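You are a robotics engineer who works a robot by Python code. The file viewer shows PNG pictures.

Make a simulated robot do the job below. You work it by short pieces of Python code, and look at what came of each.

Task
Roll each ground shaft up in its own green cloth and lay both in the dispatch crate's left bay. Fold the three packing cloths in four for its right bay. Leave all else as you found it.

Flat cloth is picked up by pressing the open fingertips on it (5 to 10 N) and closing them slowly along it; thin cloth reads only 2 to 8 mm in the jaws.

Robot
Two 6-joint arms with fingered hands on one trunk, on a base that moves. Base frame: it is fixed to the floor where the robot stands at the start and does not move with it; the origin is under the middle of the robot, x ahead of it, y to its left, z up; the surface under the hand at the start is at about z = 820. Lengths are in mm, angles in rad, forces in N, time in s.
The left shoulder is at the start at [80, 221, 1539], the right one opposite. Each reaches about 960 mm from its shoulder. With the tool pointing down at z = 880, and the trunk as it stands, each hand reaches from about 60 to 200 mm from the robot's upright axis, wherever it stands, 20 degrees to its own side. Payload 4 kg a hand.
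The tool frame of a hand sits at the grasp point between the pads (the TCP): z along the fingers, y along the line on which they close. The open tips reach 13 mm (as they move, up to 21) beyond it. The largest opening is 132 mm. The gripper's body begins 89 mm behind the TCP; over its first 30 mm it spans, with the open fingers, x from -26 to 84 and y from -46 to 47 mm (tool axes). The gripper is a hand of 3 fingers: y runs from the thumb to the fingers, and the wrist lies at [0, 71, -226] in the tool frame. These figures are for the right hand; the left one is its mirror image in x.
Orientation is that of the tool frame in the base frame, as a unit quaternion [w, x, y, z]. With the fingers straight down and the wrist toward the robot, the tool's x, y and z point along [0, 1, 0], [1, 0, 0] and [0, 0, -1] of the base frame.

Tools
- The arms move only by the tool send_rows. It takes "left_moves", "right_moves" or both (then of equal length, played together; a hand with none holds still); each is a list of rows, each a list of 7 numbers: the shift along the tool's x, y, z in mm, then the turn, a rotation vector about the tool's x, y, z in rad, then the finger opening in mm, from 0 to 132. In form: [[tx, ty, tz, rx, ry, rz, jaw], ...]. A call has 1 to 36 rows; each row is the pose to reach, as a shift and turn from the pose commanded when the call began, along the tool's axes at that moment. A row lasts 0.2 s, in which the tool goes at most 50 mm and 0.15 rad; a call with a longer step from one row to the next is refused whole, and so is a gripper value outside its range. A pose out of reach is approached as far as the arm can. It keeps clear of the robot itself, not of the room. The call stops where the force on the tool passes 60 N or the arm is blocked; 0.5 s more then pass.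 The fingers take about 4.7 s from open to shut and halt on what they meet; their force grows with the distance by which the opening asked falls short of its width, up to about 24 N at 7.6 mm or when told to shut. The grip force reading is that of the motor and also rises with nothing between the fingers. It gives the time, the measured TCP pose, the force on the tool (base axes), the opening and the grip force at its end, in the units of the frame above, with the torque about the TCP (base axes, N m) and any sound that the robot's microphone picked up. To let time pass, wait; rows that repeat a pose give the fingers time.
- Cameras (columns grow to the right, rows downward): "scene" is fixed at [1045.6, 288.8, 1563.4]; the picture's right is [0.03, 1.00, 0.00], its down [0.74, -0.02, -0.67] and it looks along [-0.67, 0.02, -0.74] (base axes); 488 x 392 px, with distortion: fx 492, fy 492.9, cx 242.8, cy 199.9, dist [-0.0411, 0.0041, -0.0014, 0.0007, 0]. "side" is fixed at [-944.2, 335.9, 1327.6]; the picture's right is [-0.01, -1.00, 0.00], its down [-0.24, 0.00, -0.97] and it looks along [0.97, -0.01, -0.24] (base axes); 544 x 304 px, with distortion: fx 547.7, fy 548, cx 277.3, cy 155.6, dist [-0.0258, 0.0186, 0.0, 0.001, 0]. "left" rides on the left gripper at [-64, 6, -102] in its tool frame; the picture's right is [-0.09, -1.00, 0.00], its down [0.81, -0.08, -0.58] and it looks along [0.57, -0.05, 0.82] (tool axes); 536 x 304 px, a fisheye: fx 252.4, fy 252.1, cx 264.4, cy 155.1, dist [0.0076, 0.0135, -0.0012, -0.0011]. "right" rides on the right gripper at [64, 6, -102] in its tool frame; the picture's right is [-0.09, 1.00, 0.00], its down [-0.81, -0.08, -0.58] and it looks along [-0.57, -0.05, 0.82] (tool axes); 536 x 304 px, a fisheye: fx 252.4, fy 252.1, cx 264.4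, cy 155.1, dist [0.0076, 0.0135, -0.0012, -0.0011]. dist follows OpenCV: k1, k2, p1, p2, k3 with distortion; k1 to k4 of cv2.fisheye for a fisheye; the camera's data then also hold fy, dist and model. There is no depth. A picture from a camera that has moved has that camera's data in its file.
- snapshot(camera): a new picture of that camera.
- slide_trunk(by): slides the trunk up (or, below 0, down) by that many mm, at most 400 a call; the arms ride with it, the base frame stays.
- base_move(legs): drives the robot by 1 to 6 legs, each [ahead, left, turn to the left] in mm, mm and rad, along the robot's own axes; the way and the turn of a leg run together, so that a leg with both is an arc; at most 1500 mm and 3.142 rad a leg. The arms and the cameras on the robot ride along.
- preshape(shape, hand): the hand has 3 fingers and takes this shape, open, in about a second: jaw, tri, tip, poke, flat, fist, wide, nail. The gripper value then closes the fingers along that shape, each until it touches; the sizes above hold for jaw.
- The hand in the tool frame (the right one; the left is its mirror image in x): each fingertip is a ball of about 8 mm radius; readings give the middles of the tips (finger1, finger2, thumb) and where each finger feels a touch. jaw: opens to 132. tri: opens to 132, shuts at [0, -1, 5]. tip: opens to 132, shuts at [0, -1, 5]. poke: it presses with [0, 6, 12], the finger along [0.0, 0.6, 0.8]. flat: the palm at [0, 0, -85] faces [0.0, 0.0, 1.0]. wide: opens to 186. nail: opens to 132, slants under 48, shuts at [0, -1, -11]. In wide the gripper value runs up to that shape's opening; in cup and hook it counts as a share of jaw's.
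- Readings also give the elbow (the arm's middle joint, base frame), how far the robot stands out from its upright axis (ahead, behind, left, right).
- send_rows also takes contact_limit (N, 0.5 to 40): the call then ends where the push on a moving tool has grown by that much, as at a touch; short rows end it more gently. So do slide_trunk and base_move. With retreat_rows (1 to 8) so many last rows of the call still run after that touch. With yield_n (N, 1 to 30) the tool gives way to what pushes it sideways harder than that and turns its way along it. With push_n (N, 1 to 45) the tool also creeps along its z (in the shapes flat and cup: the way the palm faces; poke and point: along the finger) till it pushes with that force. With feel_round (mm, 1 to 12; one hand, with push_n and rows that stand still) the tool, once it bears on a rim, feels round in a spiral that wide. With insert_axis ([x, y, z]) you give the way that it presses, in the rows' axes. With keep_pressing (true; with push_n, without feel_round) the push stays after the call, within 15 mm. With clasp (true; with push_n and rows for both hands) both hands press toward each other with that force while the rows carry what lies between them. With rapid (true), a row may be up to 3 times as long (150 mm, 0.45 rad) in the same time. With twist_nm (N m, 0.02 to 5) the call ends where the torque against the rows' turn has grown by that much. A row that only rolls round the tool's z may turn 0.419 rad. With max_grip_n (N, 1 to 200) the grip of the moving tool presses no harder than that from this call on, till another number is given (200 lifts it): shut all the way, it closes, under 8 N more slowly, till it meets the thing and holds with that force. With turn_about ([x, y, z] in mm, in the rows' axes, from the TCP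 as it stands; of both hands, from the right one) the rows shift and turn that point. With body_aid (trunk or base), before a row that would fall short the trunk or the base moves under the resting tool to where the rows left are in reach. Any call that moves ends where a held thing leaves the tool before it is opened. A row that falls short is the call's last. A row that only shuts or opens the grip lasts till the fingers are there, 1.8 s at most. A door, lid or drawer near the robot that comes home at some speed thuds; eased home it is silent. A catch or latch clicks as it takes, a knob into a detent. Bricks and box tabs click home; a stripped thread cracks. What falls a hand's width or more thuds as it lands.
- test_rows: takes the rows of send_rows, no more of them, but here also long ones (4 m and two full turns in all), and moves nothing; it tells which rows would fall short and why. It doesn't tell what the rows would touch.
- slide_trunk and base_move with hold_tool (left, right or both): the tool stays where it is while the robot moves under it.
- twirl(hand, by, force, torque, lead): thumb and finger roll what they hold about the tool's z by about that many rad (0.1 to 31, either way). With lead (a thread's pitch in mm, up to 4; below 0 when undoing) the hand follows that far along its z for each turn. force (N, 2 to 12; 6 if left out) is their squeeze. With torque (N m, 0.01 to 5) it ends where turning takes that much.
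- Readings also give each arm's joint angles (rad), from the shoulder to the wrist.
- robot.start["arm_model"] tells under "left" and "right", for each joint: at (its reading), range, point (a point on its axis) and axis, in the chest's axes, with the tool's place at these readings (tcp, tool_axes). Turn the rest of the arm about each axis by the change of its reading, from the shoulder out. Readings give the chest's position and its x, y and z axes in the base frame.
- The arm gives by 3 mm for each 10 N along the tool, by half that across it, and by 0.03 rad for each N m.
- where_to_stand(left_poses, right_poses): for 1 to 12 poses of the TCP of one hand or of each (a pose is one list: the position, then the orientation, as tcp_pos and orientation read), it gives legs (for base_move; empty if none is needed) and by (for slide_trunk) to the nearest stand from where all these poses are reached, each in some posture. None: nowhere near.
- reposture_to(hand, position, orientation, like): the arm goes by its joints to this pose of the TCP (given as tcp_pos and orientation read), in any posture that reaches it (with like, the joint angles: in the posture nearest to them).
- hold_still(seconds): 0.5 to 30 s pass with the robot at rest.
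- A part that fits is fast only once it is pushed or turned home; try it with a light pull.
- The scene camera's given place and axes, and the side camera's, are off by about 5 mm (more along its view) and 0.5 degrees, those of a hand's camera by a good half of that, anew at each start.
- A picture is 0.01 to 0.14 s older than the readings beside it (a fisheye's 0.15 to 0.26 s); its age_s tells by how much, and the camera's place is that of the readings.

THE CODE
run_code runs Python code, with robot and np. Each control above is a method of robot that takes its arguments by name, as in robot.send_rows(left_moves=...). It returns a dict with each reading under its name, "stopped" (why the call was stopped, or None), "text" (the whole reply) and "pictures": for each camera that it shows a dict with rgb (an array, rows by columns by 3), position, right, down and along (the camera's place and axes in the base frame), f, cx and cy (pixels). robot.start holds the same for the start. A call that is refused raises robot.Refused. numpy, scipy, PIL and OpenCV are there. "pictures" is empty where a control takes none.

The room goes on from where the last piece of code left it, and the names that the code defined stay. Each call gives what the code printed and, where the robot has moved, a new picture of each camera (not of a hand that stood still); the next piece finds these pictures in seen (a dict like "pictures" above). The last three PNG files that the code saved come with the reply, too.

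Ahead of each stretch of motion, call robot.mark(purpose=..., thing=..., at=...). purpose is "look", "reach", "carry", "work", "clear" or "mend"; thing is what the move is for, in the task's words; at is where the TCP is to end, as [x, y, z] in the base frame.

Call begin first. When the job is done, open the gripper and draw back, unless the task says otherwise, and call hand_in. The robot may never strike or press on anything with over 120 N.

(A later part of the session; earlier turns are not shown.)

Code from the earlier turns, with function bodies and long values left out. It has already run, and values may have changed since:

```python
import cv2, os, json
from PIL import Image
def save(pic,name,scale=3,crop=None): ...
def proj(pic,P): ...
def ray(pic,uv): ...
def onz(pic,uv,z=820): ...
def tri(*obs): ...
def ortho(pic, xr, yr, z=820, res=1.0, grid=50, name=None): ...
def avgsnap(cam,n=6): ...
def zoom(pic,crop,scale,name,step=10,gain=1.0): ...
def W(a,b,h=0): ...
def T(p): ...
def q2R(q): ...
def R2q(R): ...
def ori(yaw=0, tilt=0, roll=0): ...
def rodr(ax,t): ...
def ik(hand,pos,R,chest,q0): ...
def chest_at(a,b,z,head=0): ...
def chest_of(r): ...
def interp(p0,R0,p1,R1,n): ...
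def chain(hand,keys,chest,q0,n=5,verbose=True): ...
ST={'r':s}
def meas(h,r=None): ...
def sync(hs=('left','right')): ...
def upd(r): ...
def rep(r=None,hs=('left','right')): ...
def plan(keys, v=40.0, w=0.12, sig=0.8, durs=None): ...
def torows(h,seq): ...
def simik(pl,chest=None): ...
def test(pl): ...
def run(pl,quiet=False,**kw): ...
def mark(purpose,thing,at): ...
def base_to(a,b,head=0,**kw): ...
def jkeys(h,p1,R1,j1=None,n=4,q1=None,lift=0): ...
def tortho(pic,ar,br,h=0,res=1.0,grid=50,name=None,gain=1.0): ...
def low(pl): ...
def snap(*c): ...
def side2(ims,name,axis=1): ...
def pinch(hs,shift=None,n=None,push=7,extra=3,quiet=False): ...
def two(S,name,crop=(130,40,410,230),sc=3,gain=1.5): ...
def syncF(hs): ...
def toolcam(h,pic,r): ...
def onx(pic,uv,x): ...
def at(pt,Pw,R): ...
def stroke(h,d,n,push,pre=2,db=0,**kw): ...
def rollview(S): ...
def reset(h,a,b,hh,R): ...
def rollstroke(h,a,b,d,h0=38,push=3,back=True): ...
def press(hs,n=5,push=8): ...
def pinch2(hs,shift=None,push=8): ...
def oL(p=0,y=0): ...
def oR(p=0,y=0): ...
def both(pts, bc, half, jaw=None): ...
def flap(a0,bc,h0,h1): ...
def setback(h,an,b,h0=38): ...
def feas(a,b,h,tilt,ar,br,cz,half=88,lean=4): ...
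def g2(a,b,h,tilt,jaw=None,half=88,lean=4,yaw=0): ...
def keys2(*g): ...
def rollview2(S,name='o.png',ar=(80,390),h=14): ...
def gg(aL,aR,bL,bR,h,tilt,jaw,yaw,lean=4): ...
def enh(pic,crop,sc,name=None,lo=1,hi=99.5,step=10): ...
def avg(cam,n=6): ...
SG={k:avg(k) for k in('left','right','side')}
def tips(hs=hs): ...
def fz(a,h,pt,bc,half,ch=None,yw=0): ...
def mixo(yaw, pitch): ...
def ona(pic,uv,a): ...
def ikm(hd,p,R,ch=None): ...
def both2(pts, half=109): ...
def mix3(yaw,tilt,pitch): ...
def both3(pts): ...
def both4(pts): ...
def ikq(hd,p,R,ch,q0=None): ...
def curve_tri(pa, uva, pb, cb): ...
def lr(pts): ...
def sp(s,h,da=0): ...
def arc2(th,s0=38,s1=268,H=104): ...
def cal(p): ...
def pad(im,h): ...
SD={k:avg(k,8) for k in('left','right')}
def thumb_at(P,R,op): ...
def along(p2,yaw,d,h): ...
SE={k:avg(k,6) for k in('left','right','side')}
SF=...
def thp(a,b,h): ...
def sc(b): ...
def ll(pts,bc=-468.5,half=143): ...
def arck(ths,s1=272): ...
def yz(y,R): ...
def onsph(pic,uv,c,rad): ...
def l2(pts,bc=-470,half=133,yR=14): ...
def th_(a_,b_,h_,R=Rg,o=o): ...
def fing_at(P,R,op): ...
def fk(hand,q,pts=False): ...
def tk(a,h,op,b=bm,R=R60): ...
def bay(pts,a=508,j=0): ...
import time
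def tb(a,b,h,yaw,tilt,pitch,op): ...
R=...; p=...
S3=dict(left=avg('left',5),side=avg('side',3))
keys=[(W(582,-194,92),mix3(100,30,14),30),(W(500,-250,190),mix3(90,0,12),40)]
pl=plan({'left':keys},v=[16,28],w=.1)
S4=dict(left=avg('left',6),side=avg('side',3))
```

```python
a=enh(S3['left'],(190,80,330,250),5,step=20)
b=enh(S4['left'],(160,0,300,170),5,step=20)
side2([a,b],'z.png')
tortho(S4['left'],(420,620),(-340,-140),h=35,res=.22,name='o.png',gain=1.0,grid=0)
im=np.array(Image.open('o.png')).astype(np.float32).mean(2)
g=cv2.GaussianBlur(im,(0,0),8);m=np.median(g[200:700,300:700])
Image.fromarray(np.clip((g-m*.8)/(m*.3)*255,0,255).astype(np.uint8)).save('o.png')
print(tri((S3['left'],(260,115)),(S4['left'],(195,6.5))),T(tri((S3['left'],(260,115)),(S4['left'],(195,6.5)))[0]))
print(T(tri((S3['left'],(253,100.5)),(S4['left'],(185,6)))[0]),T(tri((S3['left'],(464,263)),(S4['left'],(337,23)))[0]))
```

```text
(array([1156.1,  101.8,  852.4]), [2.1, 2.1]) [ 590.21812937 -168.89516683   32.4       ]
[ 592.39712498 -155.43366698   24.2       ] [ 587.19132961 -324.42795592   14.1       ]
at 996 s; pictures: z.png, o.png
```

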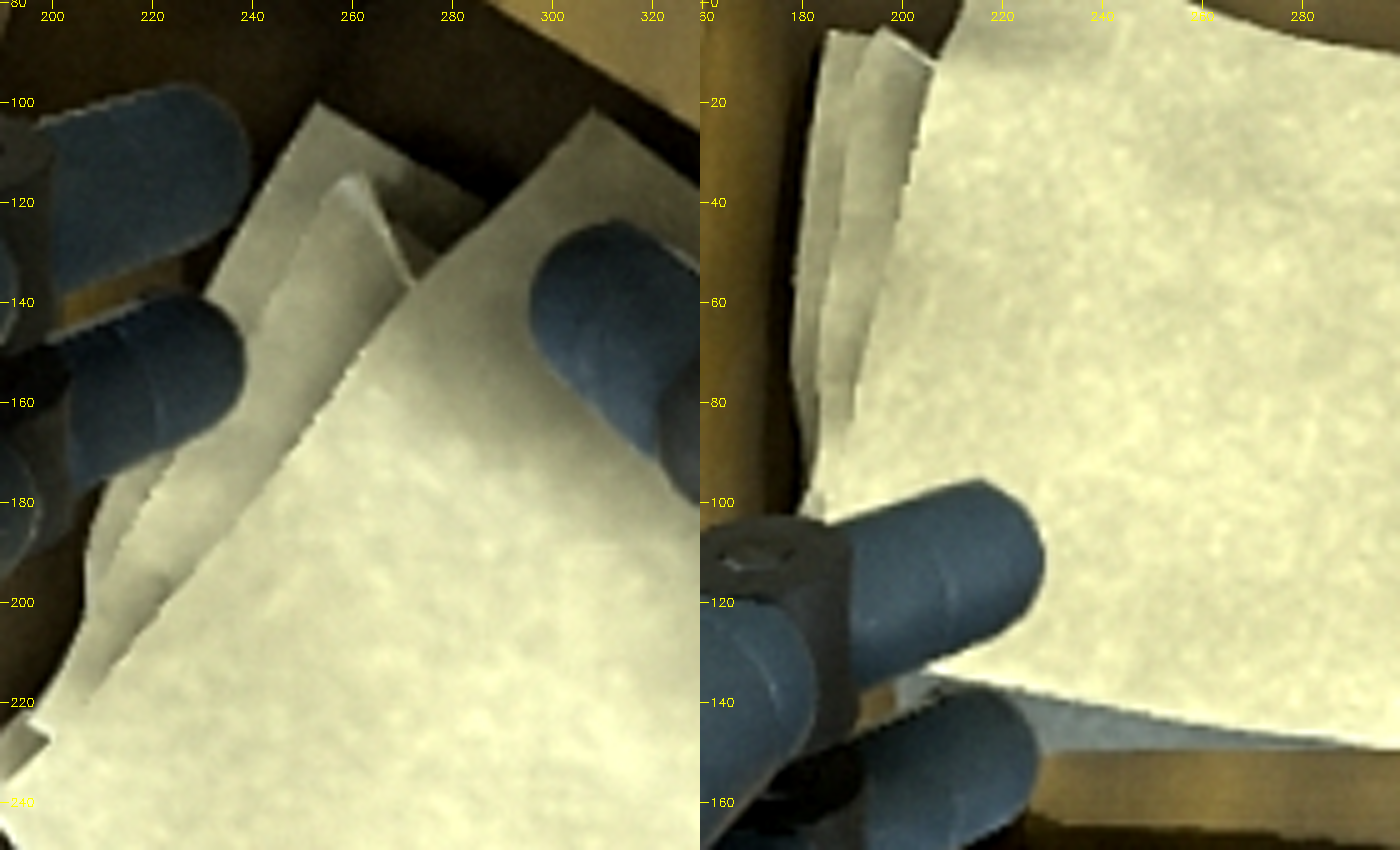

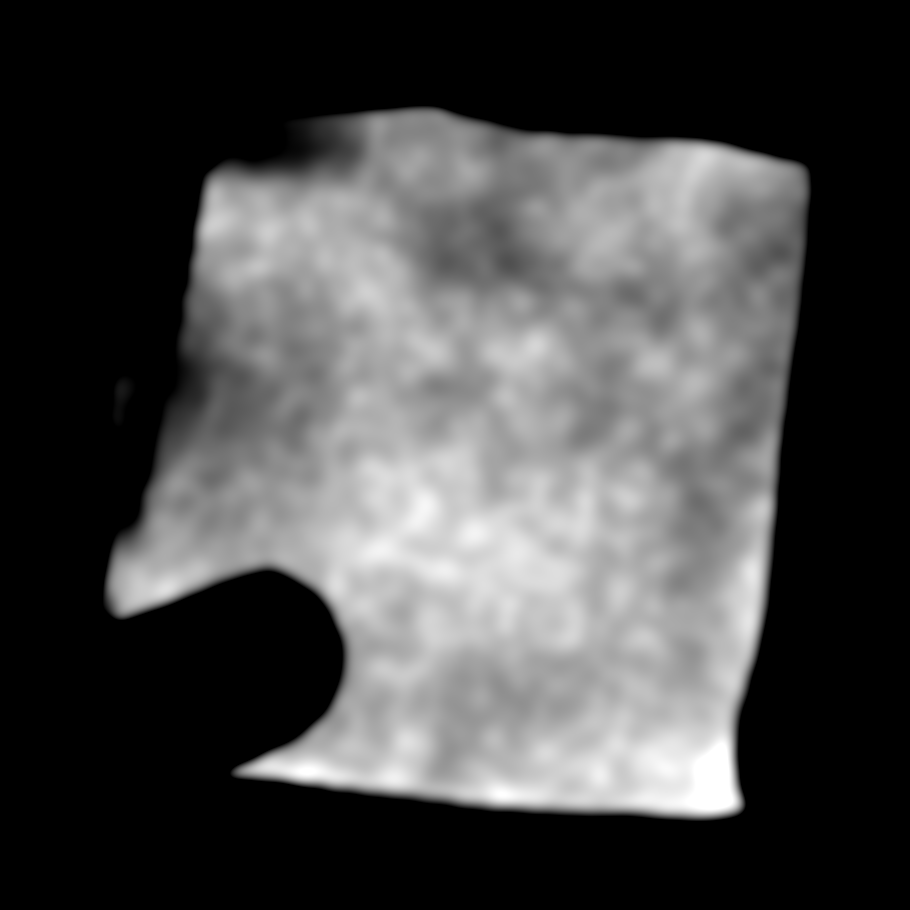

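```python
SR=avg('right',10)
a=enh(SR,(160,170,350,304),5.5,'a.png',step=20)
S5=avg('left',10)
b=enh(S5,(450,185,530,270),10,'b.png',step=10)
tortho(SR,(200,440),(-880,-600),h=35,res=.3,name='o.png',gain=1.5);
```

```text
at 996 s; pictures: a.png, b.png, o.png
```

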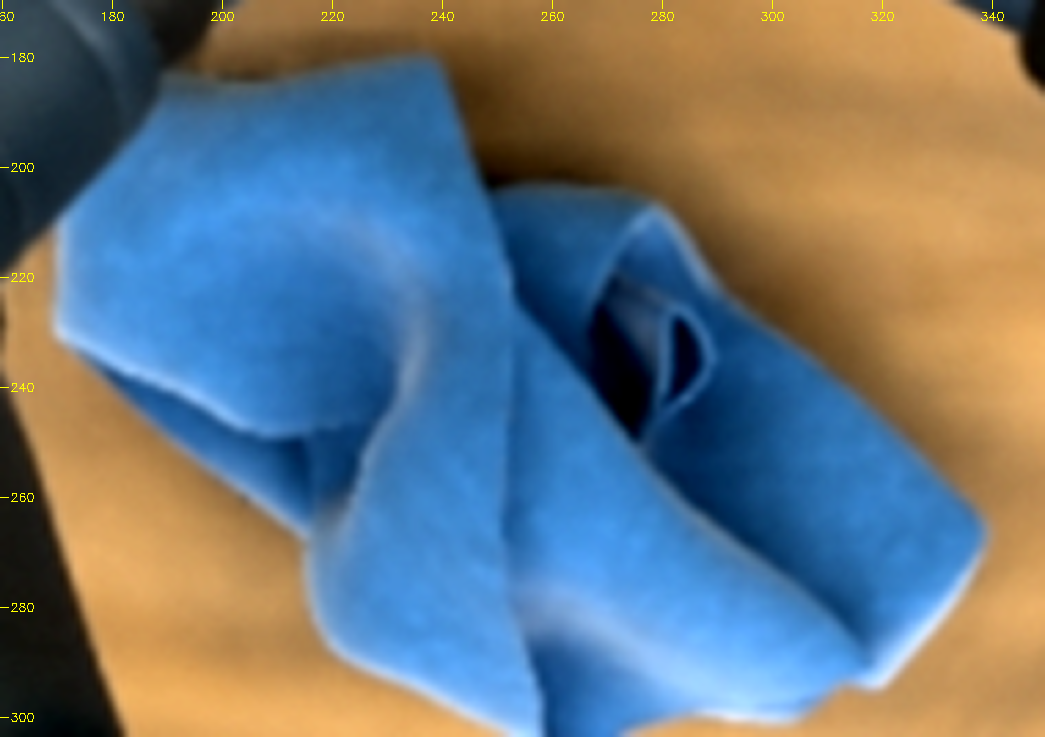

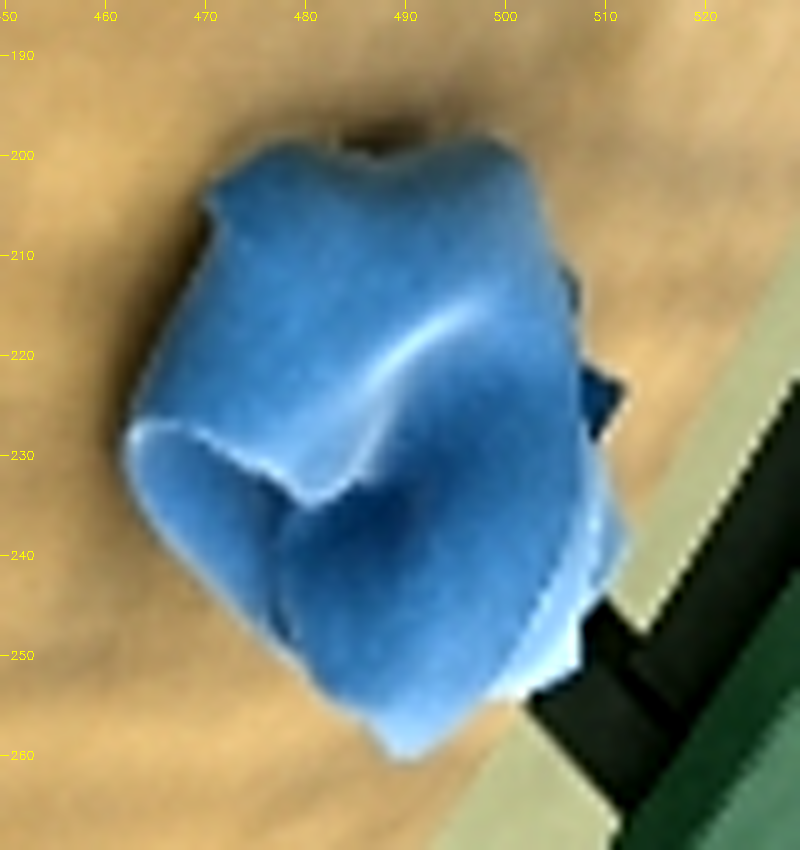

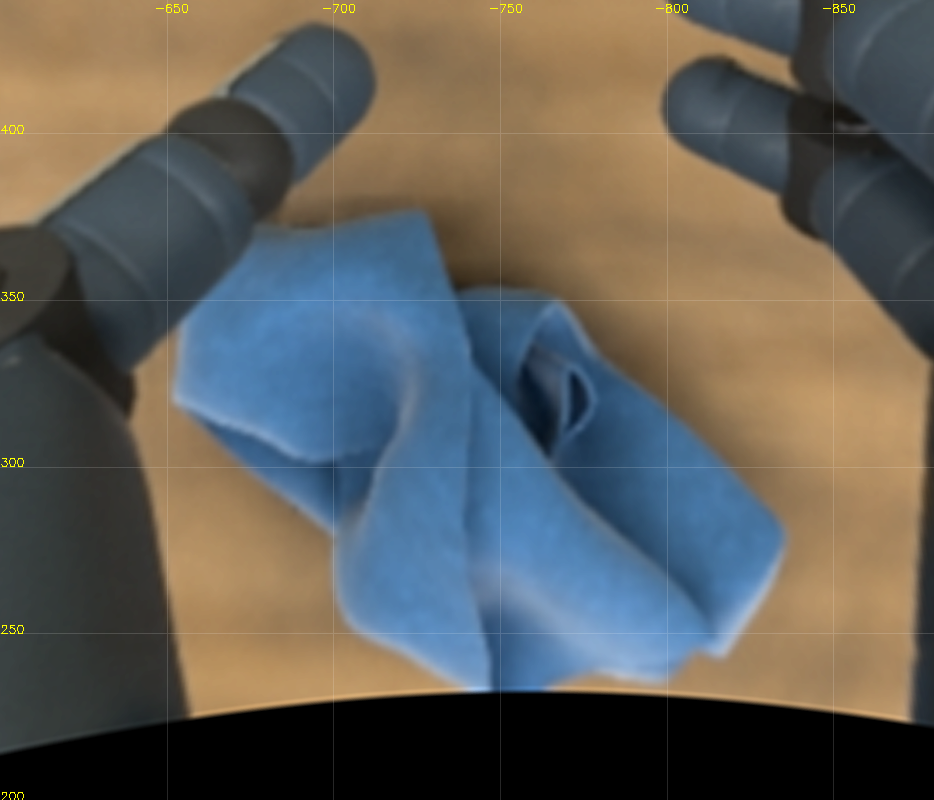

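```python
def bluecrops(D,names,P=W(300,-745,35),Rr=125):
    out=[]
    for nm in names:
        S=D[nm]
        pics=S if 'rgb' not in S else {'x':S}
        for k,p in pics.items():
            if k not in('left','right','x') or not isinstance(p,dict): continue
            uv=proj(p,P);d=np.linalg.norm(P-p['position'])
            if not(0<uv[0]<536 and 0<uv[1]<304): continue
            r=int(252*Rr/d)
            x0,y0=int(uv[0])-r,int(uv[1])-r
            im=cv2.copyMakeBorder(p['rgb'],300,300,300,300,0)[y0+300:y0+300+2*r,x0+300:x0+300+2*r]
            im=cv2.resize(im,(480,480),interpolation=cv2.INTER_CUBIC).astype(np.float32)
            im=np.ascontiguousarray(np.clip(im*255/np.percentile(im,99.5),0,255).astype(np.uint8))
            cv2.putText(im,f"{nm}.{k} {T(p['position']).round(0)} r{r}",(4,14),0,.45,(255,255,0),1)
            out.append((r,im))
    return out
names=[n for n,v in globals().items() if isinstance(v,dict) and n[0]=='S' and n!='ST' and ('rgb' in v or 'left' in v or 'right' in v)]
print(names)
o=bluecrops(globals(),names);o.sort(key=lambda x:-x[0]);print([x[0] for x in o])
ims=[x[1] for x in o[:12]]
while len(ims)<12: ims.append(np.zeros((480,480,3),np.uint8))
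Image.fromarray(np.concatenate([np.concatenate(ims[0:3],1),np.concatenate(ims[3:6],1)],0)).save('a.png')
Image.fromarray(np.concatenate([np.concatenate(ims[6:9],1),np.concatenate(ims[9:12],1)],0)).save('b.png')
```

```text
['S', 'SG', 'SH', 'Sd', 'Sd2', 'SB', 'SC', 'SD', 'SE', 'SF', 'SI', 'S0', 'S1', 'S2', 'S3', 'S4', 'SR', 'S5']
[159, 120, 120, 119, 116, 116, 103, 100, 83, 79, 66, 63, 56, 55, 52, 51, 51, 50, 14, 14]
at 996 s; pictures: a.png, b.png
```

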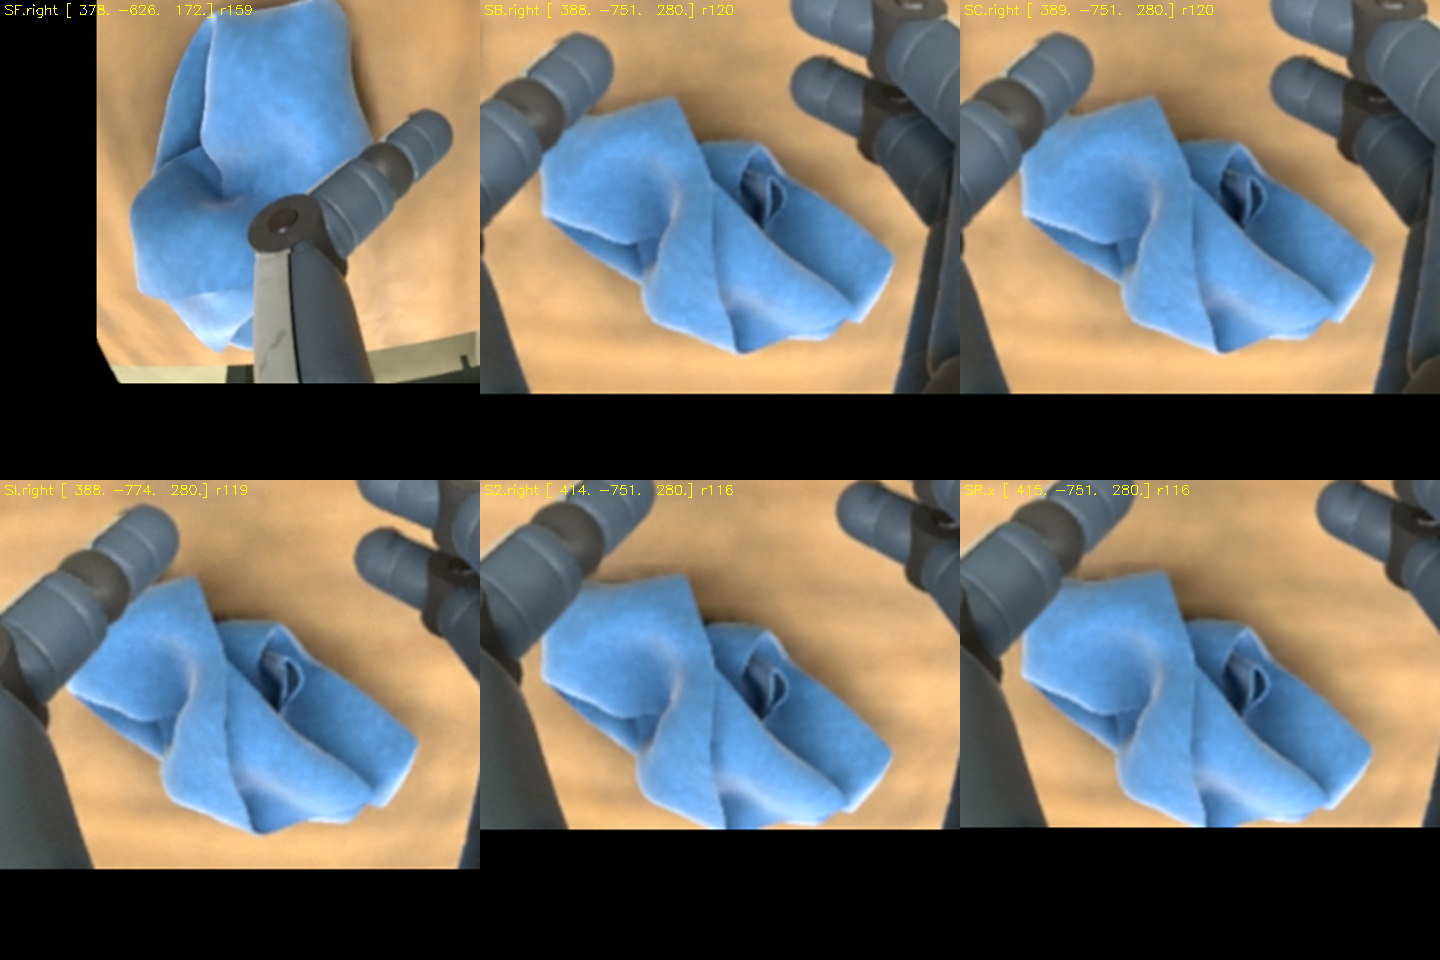

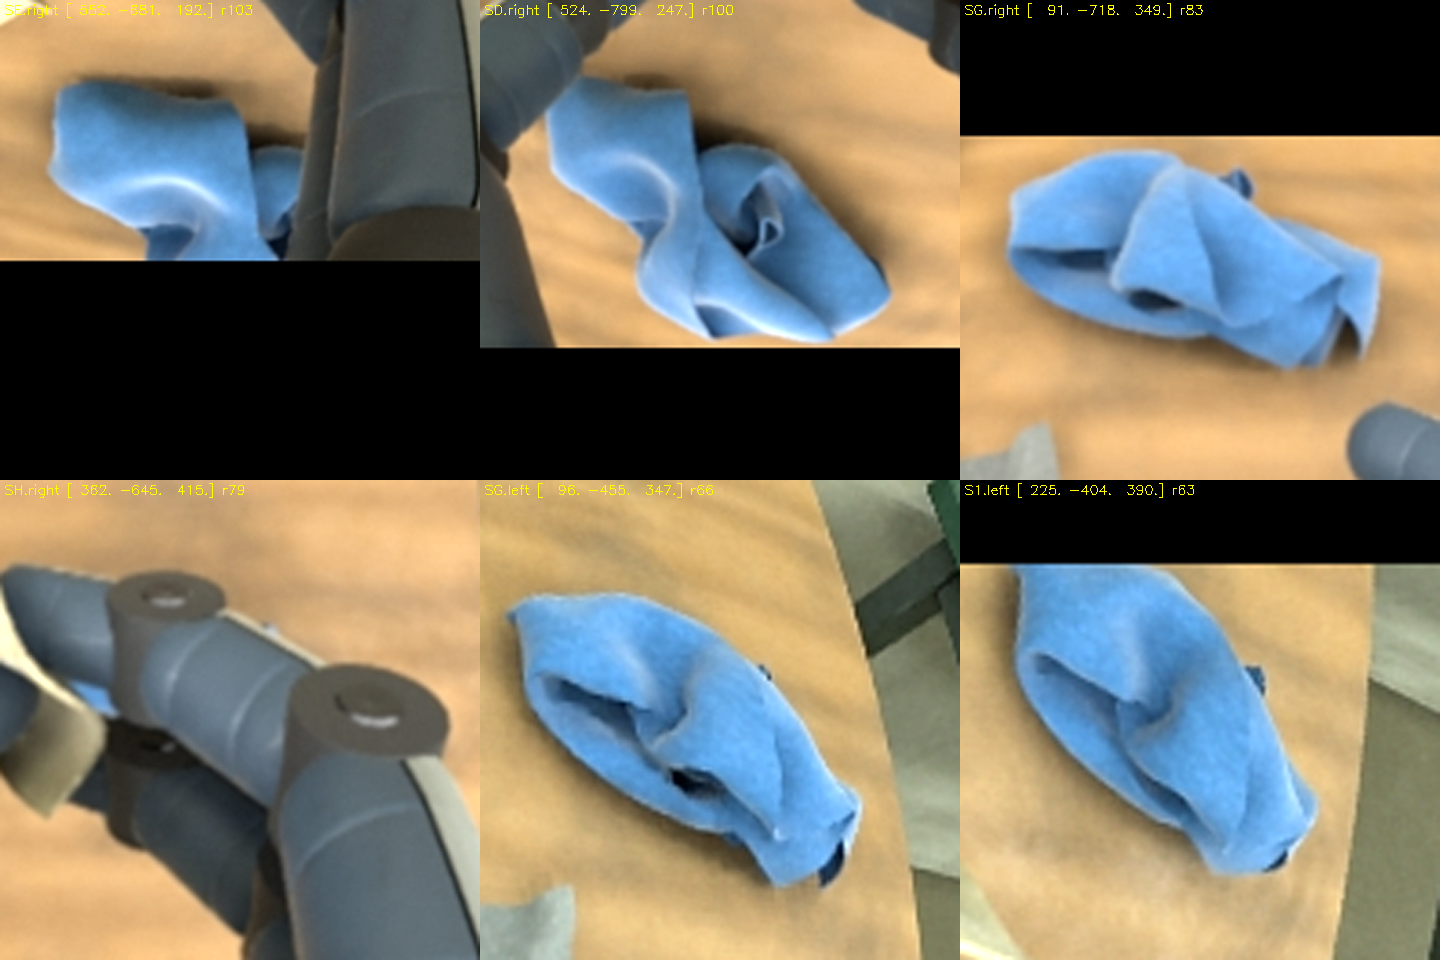

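```python
views=[('SR',SR),('SD',SD['right']),('SG',SG['right']),('SF',SF['right']),('SGl',SG['left']),('SE',SE['right'])]
for h in (55,):
    ims=[]
    for nm,p in views:
        im=tortho(p,(200,420),(-860,-620),h=h,res=.5,gain=1.5,grid=20);cv2.putText(im,nm,(400,430),0,.6,(255,255,255),1);ims.append(im)
    Image.fromarray(np.concatenate([np.concatenate(ims[0:3],1),np.concatenate(ims[3:6],1)],0)).save('a.png')
print(T(S4['side']['position']).round(0))
```

```text
[-1399.   546.   508.]
at 996 s; pictures: a.png
```

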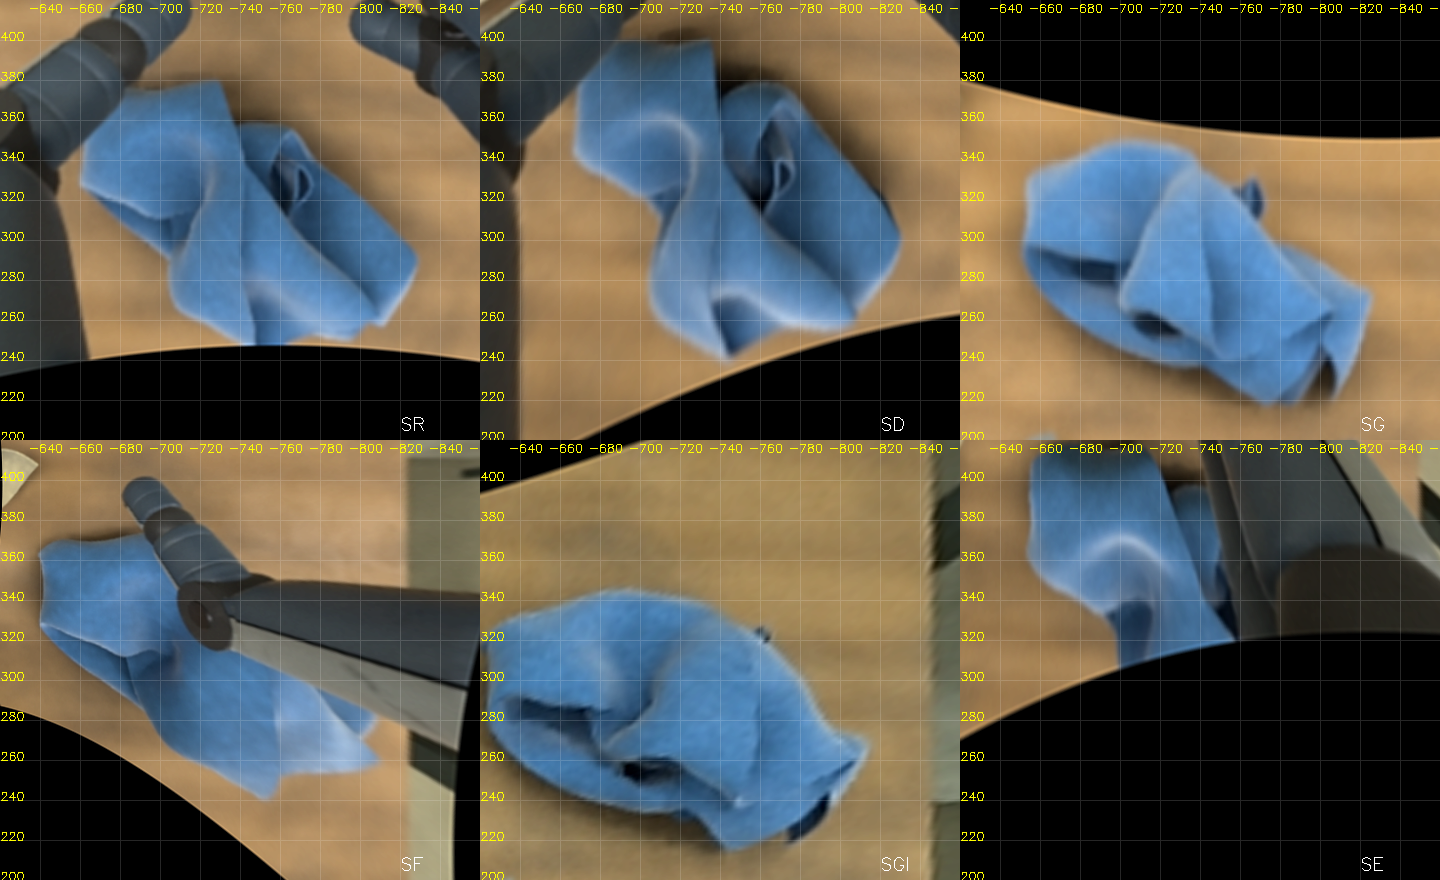

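```python
mark('reach','blue packing cloth',W(318,-727,52))
keys=[(W(335,-730,120),oR(10),40),(W(320,-727,85),oR(4),38)]
pl=plan({'right':keys},v=[30,20],w=.1)
simik(pl);r=test(pl)
if 'short' not in r['text']:
    run(pl)
    S6=dict(right=avg('right',6),side=avg('side',3))
    enh(S6['right'],(100,40,440,304),3.2,'a.png',step=20)
    tortho(S6['right'],(220,420),(-860,-620),h=58,res=.3,gain=1.5,grid=20,name='o.png')
```

```text
ik right rows 9 worst 0.0 at 1 margin 0.14 dq 0.07 [ 0.53 -0.17  1.76  0.65 -1.86  1.13]
every row is in reach
right fingertips at the last pose, as now bent (base frame): [[1042.0, -528.0, 900.0], [1018.0, -535.0, 899.0], [1016.0, -473.0, 900.0]]
t 998.8 stopped: None
  right abh [ 320.  -726.6   84.6] F [ 0.   0.5 -0.6] open 36.2 grip 0.0 q [ 0.54 -0.18  1.76  0.65 -1.87  1.12]
  | right joints allow a turn about the tool's z of: [1.396, -0.175]
at 999 s; pictures: scene, right, side, a.png, o.png
```

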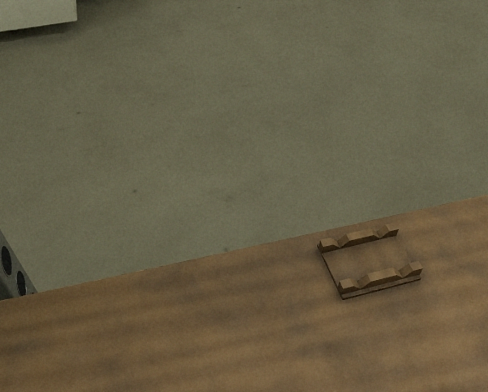

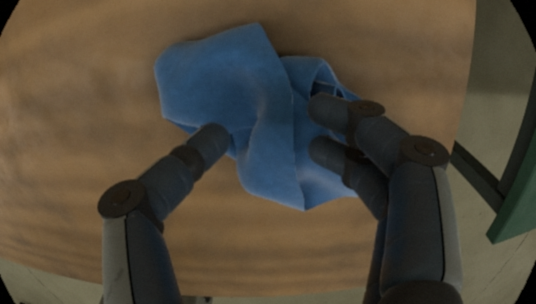

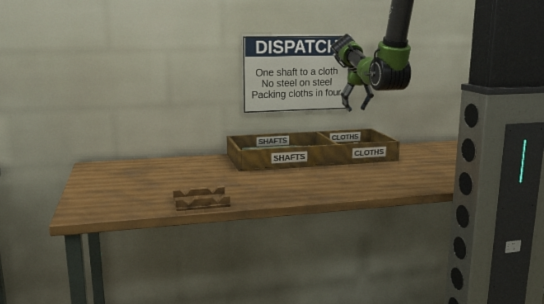

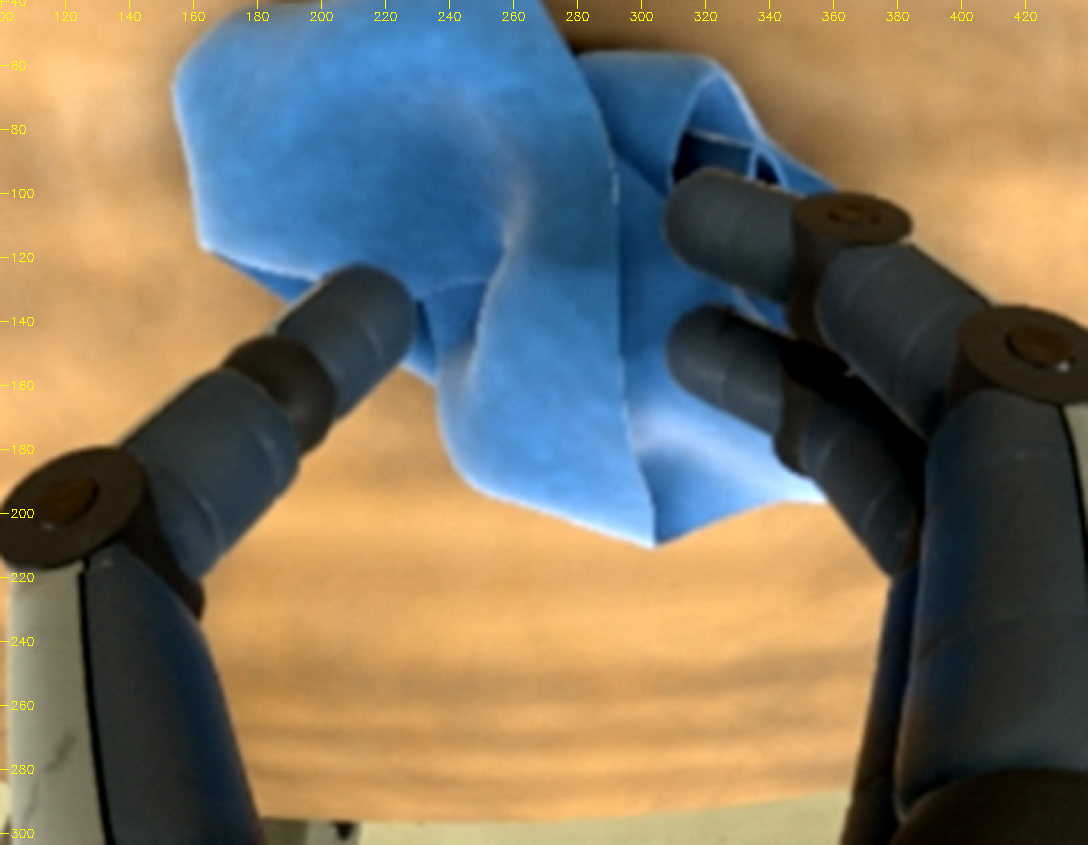

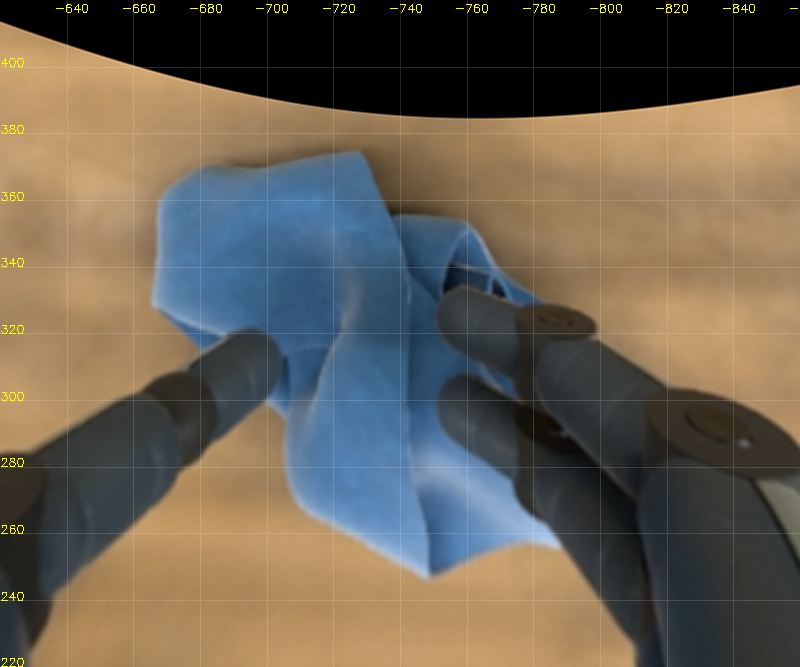

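```python
keys=[(W(320,-727,60),oR(4),38),(W(320,-727,50),oR(4),34),(W(320,-727,49),oR(4),0)]
pl=plan({'right':keys},v=[14,8,8],w=.1,sig=.5)
pl['right']+=[pl['right'][-1]]*4
run(pl)
print(ST['r']['right_fingertips'])
S6=dict(right=avg('right',4))
enh(S6['right'],(100,20,440,284),3.2,'a.png',step=20);
```

```text
t 1002.7 stopped: None
  right abh [ 320.6 -726.6   49.2] F [-0.3  0.4 -0.9] open 6.0 grip 23.7 q [ 0.53 -0.16  1.65  0.64 -1.78  1.06]
  | left_mean force: [-0.79, 0.09, -0.38] | right_mean force: [-0.43, 0.26, -0.88] | right joints allow a turn about the tool's z of: [1.571, -0.524]
[[13.2, 6.1, 2.1], [-12.2, 6.2, 2.7], [-0.1, -3.5, -0.4]]
at 1003 s; pictures: scene, right, side, a.png
```

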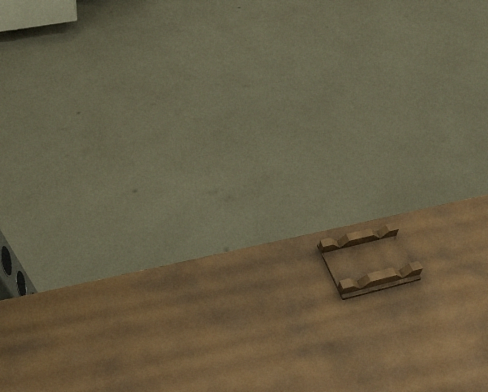

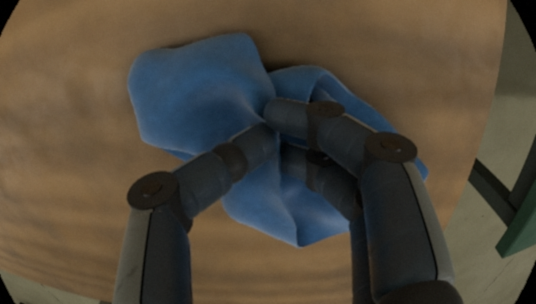

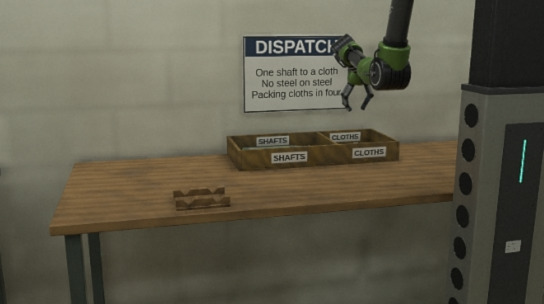

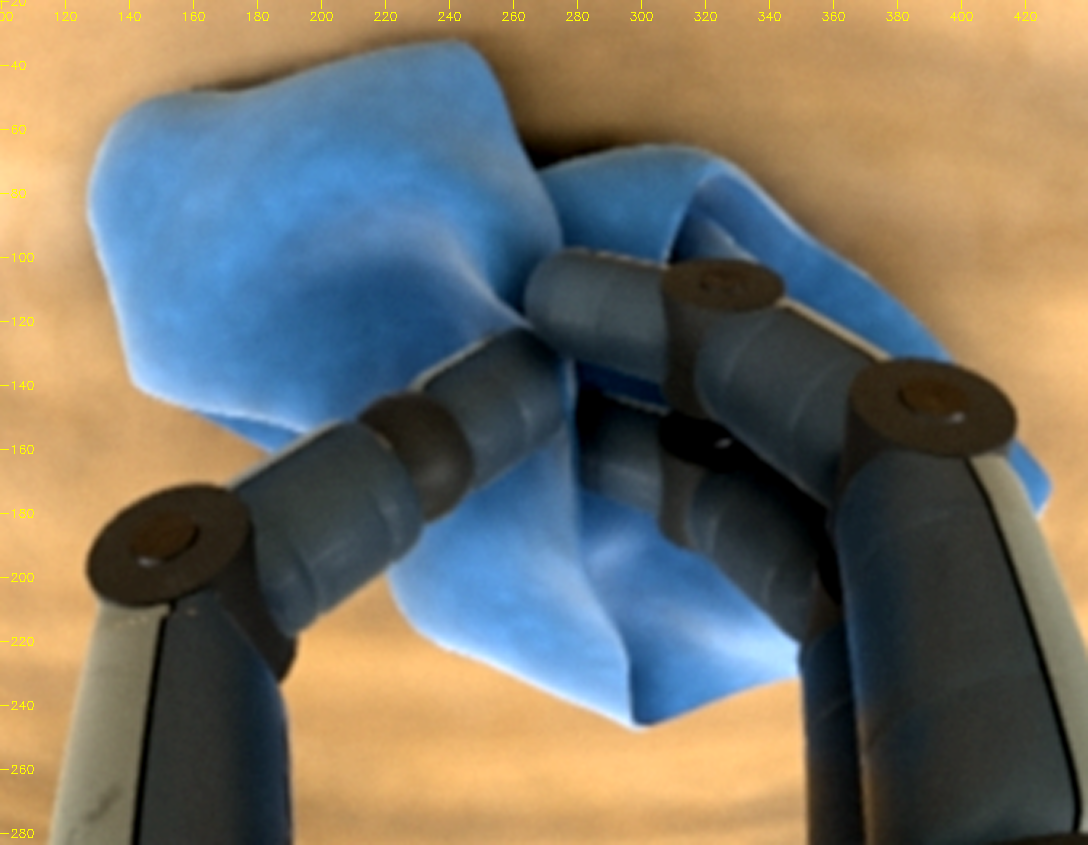

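```python
mark('carry','blue packing cloth',W(480,-640,420))
pl=plan({'right':[(W(324,-724,95),oR(8),0)]},v=14,w=.1,sig=.5)
run(pl)
print(ST['r']['right_fingertips'])
S6=dict(right=avg('right',4),left=avg('left',4))
enh(S6['right'],(100,20,440,284),3.2,'a.png',step=20);enh(S6['left'],(440,150,536,280),7,'b.png',step=20);
```

```text
t 1004.8 stopped: None
  right abh [ 324.1 -723.5   94.4] F [-1.   0.5 -1.6] open 5.8 grip 23.9 q [ 0.55 -0.21  1.82  0.68 -1.84  1.09]
  | right joints allow a turn about the tool's z of: [1.222, -0.349]
[[13.2, 6.1, 2.1], [-12.2, 6.2, 2.7], [-0.1, -3.5, -0.4]]
at 1005 s; pictures: scene, right, side, a.png, b.png
```

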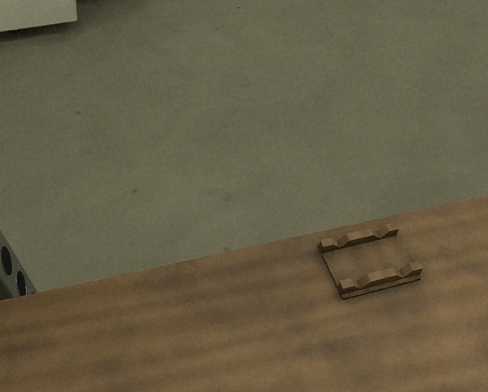

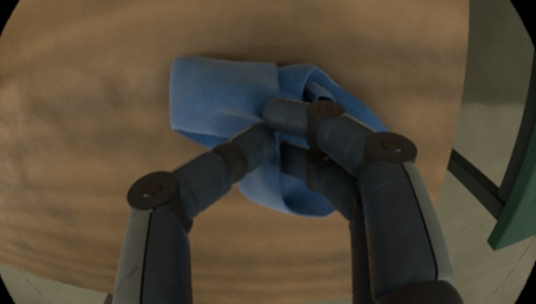

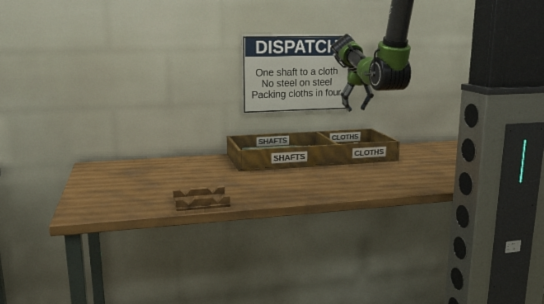

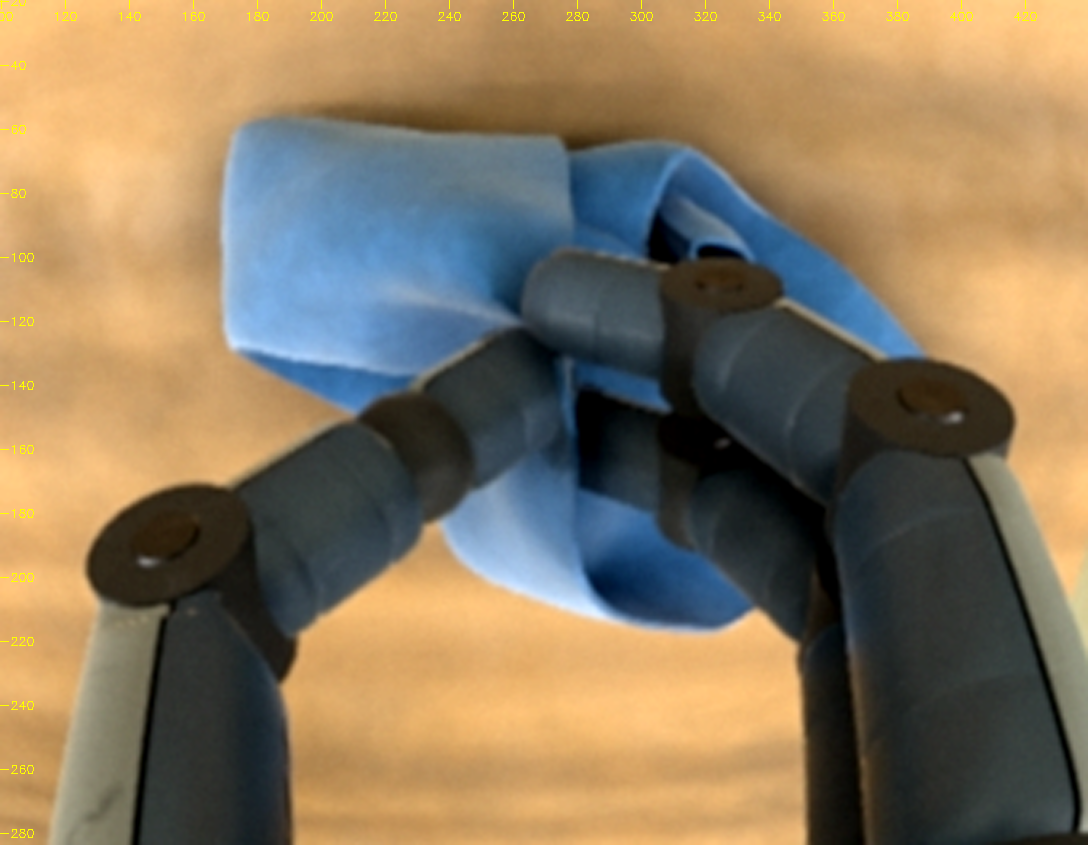

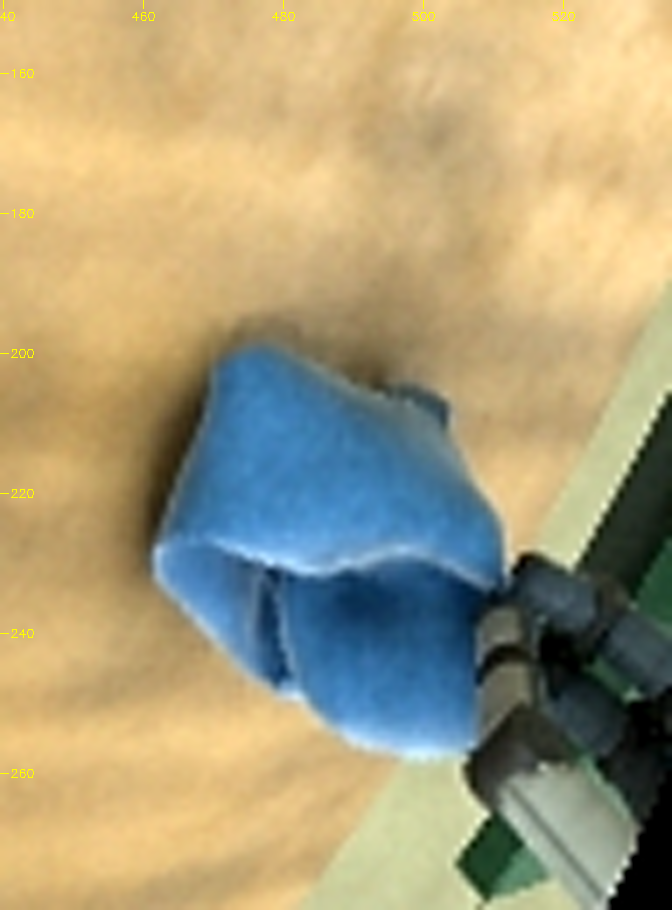

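```python
kr=[(W(345,-712,190),oR(18),0),(W(430,-650,320),oR(40),0),(W(545,-540,430),oR(56),0)]
kl=[(W(490,-255,215),mix3(90,0,20),42),(W(460,-270,260),mix3(90,0,36),44),(W(420,-290,310),oL(52),44)]
pl=plan({'right':kr,'left':kl},v=[24,32,32],w=.1)
simik(pl);r=test(pl)
if 'short' not in r['text']:
    run(pl)
    time.sleep(1)
    S7=dict(right=avg('right',3),left=avg('left',4),side=avg('side',3))
    Image.fromarray(cv2.resize(np.clip(S7['left']['rgb']*1.3,0,255).astype(np.uint8),None,fx=2,fy=2,interpolation=cv2.INTER_CUBIC)).save('l.png')
    enh(S7['side'],(340,0,500,180),5,'s.png');
```

```text
ik right rows 18 worst 0.0 at 10 margin 0.12 dq 0.07 [-0.09  0.05  2.29  0.64 -1.37  1.48]
 ik left rows 18 worst 0.0 at 17 margin 0.21 dq 0.05 [-0.1  -0.42  2.36  0.71 -1.1   1.28]
every row is in reach
left fingertips at the last pose, as now bent (base frame): [[1025.0, -26.0, 1136.0], [1010.0, -29.0, 1117.0], [1030.0, -82.0, 1127.0]]
right fingertips at the last pose, as now bent (base frame): [[1209.0, -274.0, 1258.0], [1196.0, -276.0, 1238.0], [1198.0, -266.0, 1250.0]]
t 1008.9 stopped: None
  right abh [ 545.7 -539.4  429. ] F [-4.4  2.7 -4.5] open 5.5 grip 24.3 q [-0.09  0.04  2.3   0.64 -1.37  1.48]
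  left abh [ 420.7 -289.3  309.8] F [-0.6 -0.9  0.4] open 40.2 grip 0.1 q [-0.11 -0.43  2.37  0.7  -1.1   1.29]
  | left joints allow a turn about the tool's z of: [4.887, -0.873] | right joints allow a turn about the tool's z of: [1.222, -0.873]
at 1011 s; pictures: scene, right, left, side, l.png, s.png
```

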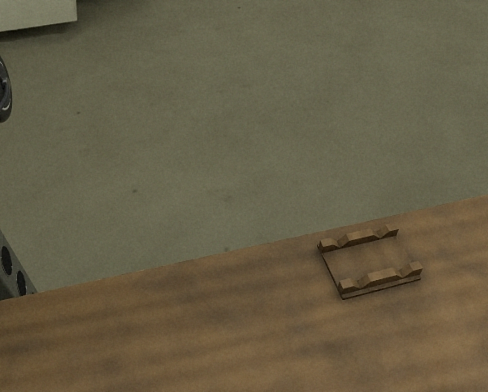

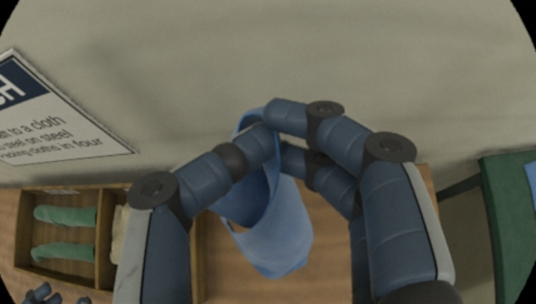

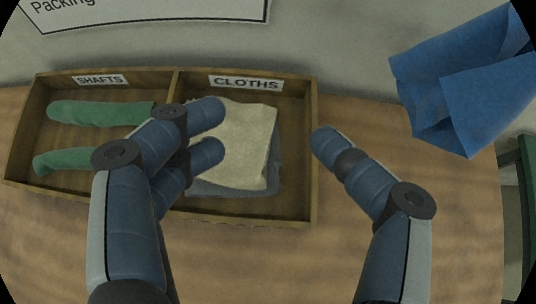

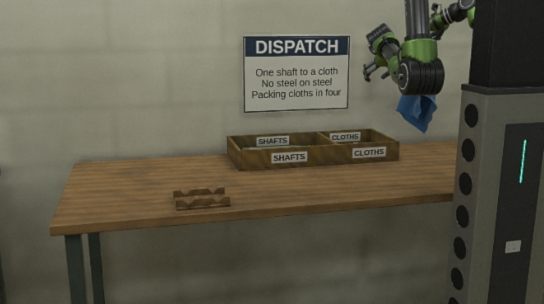

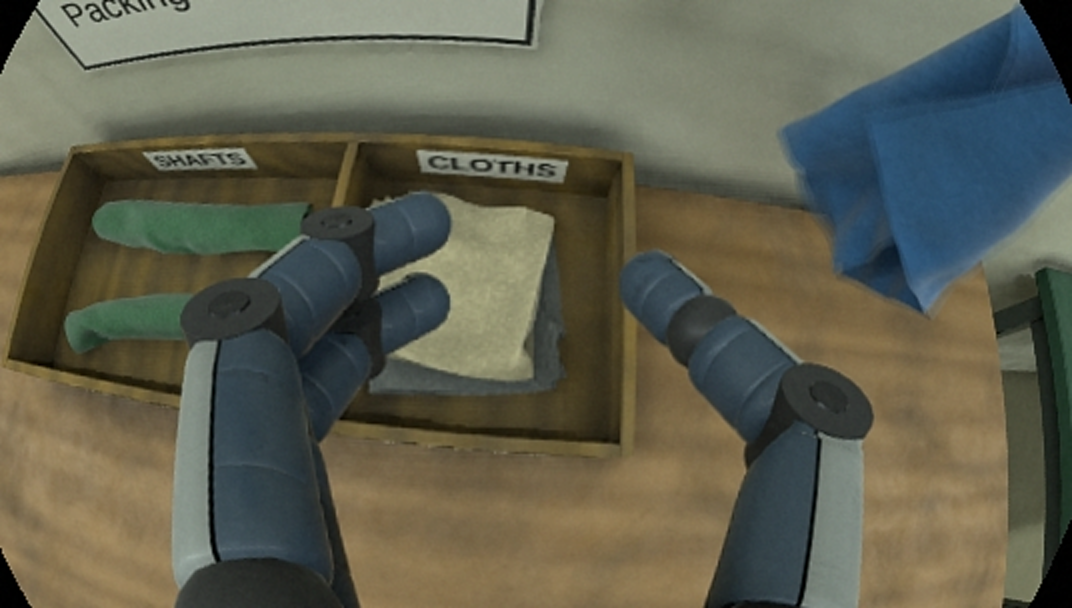

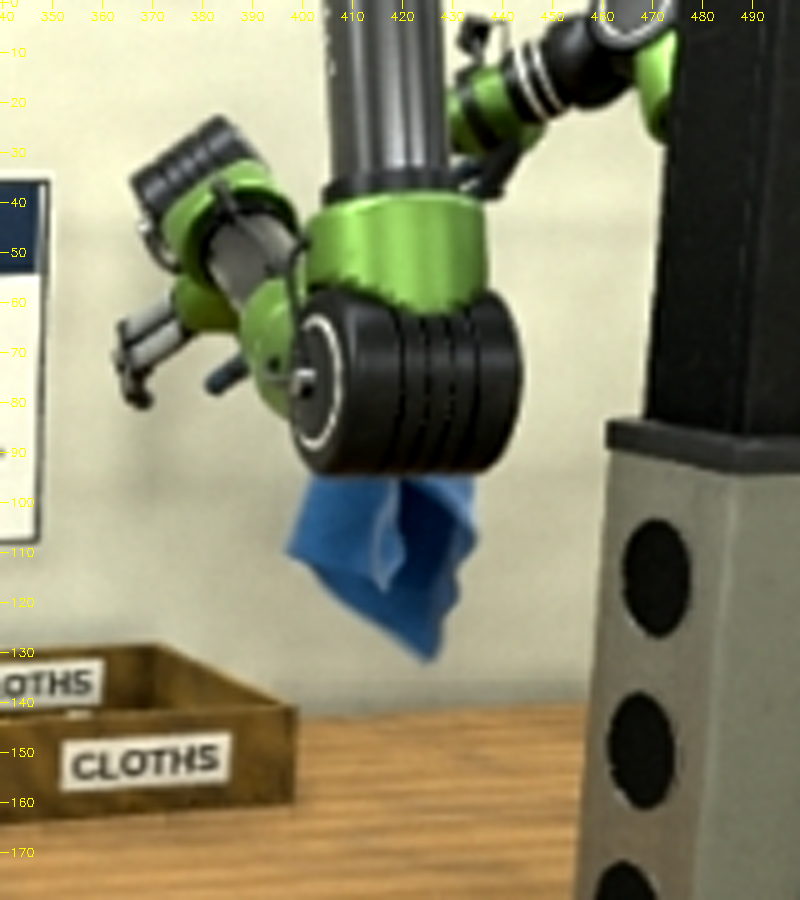

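```python
base_to(-460,-416)
time.sleep(3)
S7=dict(right=avg('right',5),left=avg('left',5),side=avg('side',5))
a=enh(S7['left'],(336,0,536,200),4.5,'l.png',step=20)
enh(S7['right'],(170,80,370,304),4.5,'r.png',step=20)
enh(S7['side'],(420,0,544,200),5,'s.png');
```

```text
t 1016.5 stopped: None
  left abh [   3.3 -288.1  310.3] F [-0.4 -0.5  0.1] open 40.2 grip 0.0 q [-0.11 -0.43  2.37  0.7  -1.1   1.29]
  right abh [ 130.4 -536.9  430.3] F [-3.8  2.2 -4.2] open 5.5 grip 23.7 q [-0.09  0.04  2.3   0.64 -1.37  1.48]
  base ab [-462.9 -419.3] head 0.5 chest z 1538.7
at 1021 s; pictures: scene, right, left, side, l.png, r.png, s.png
```

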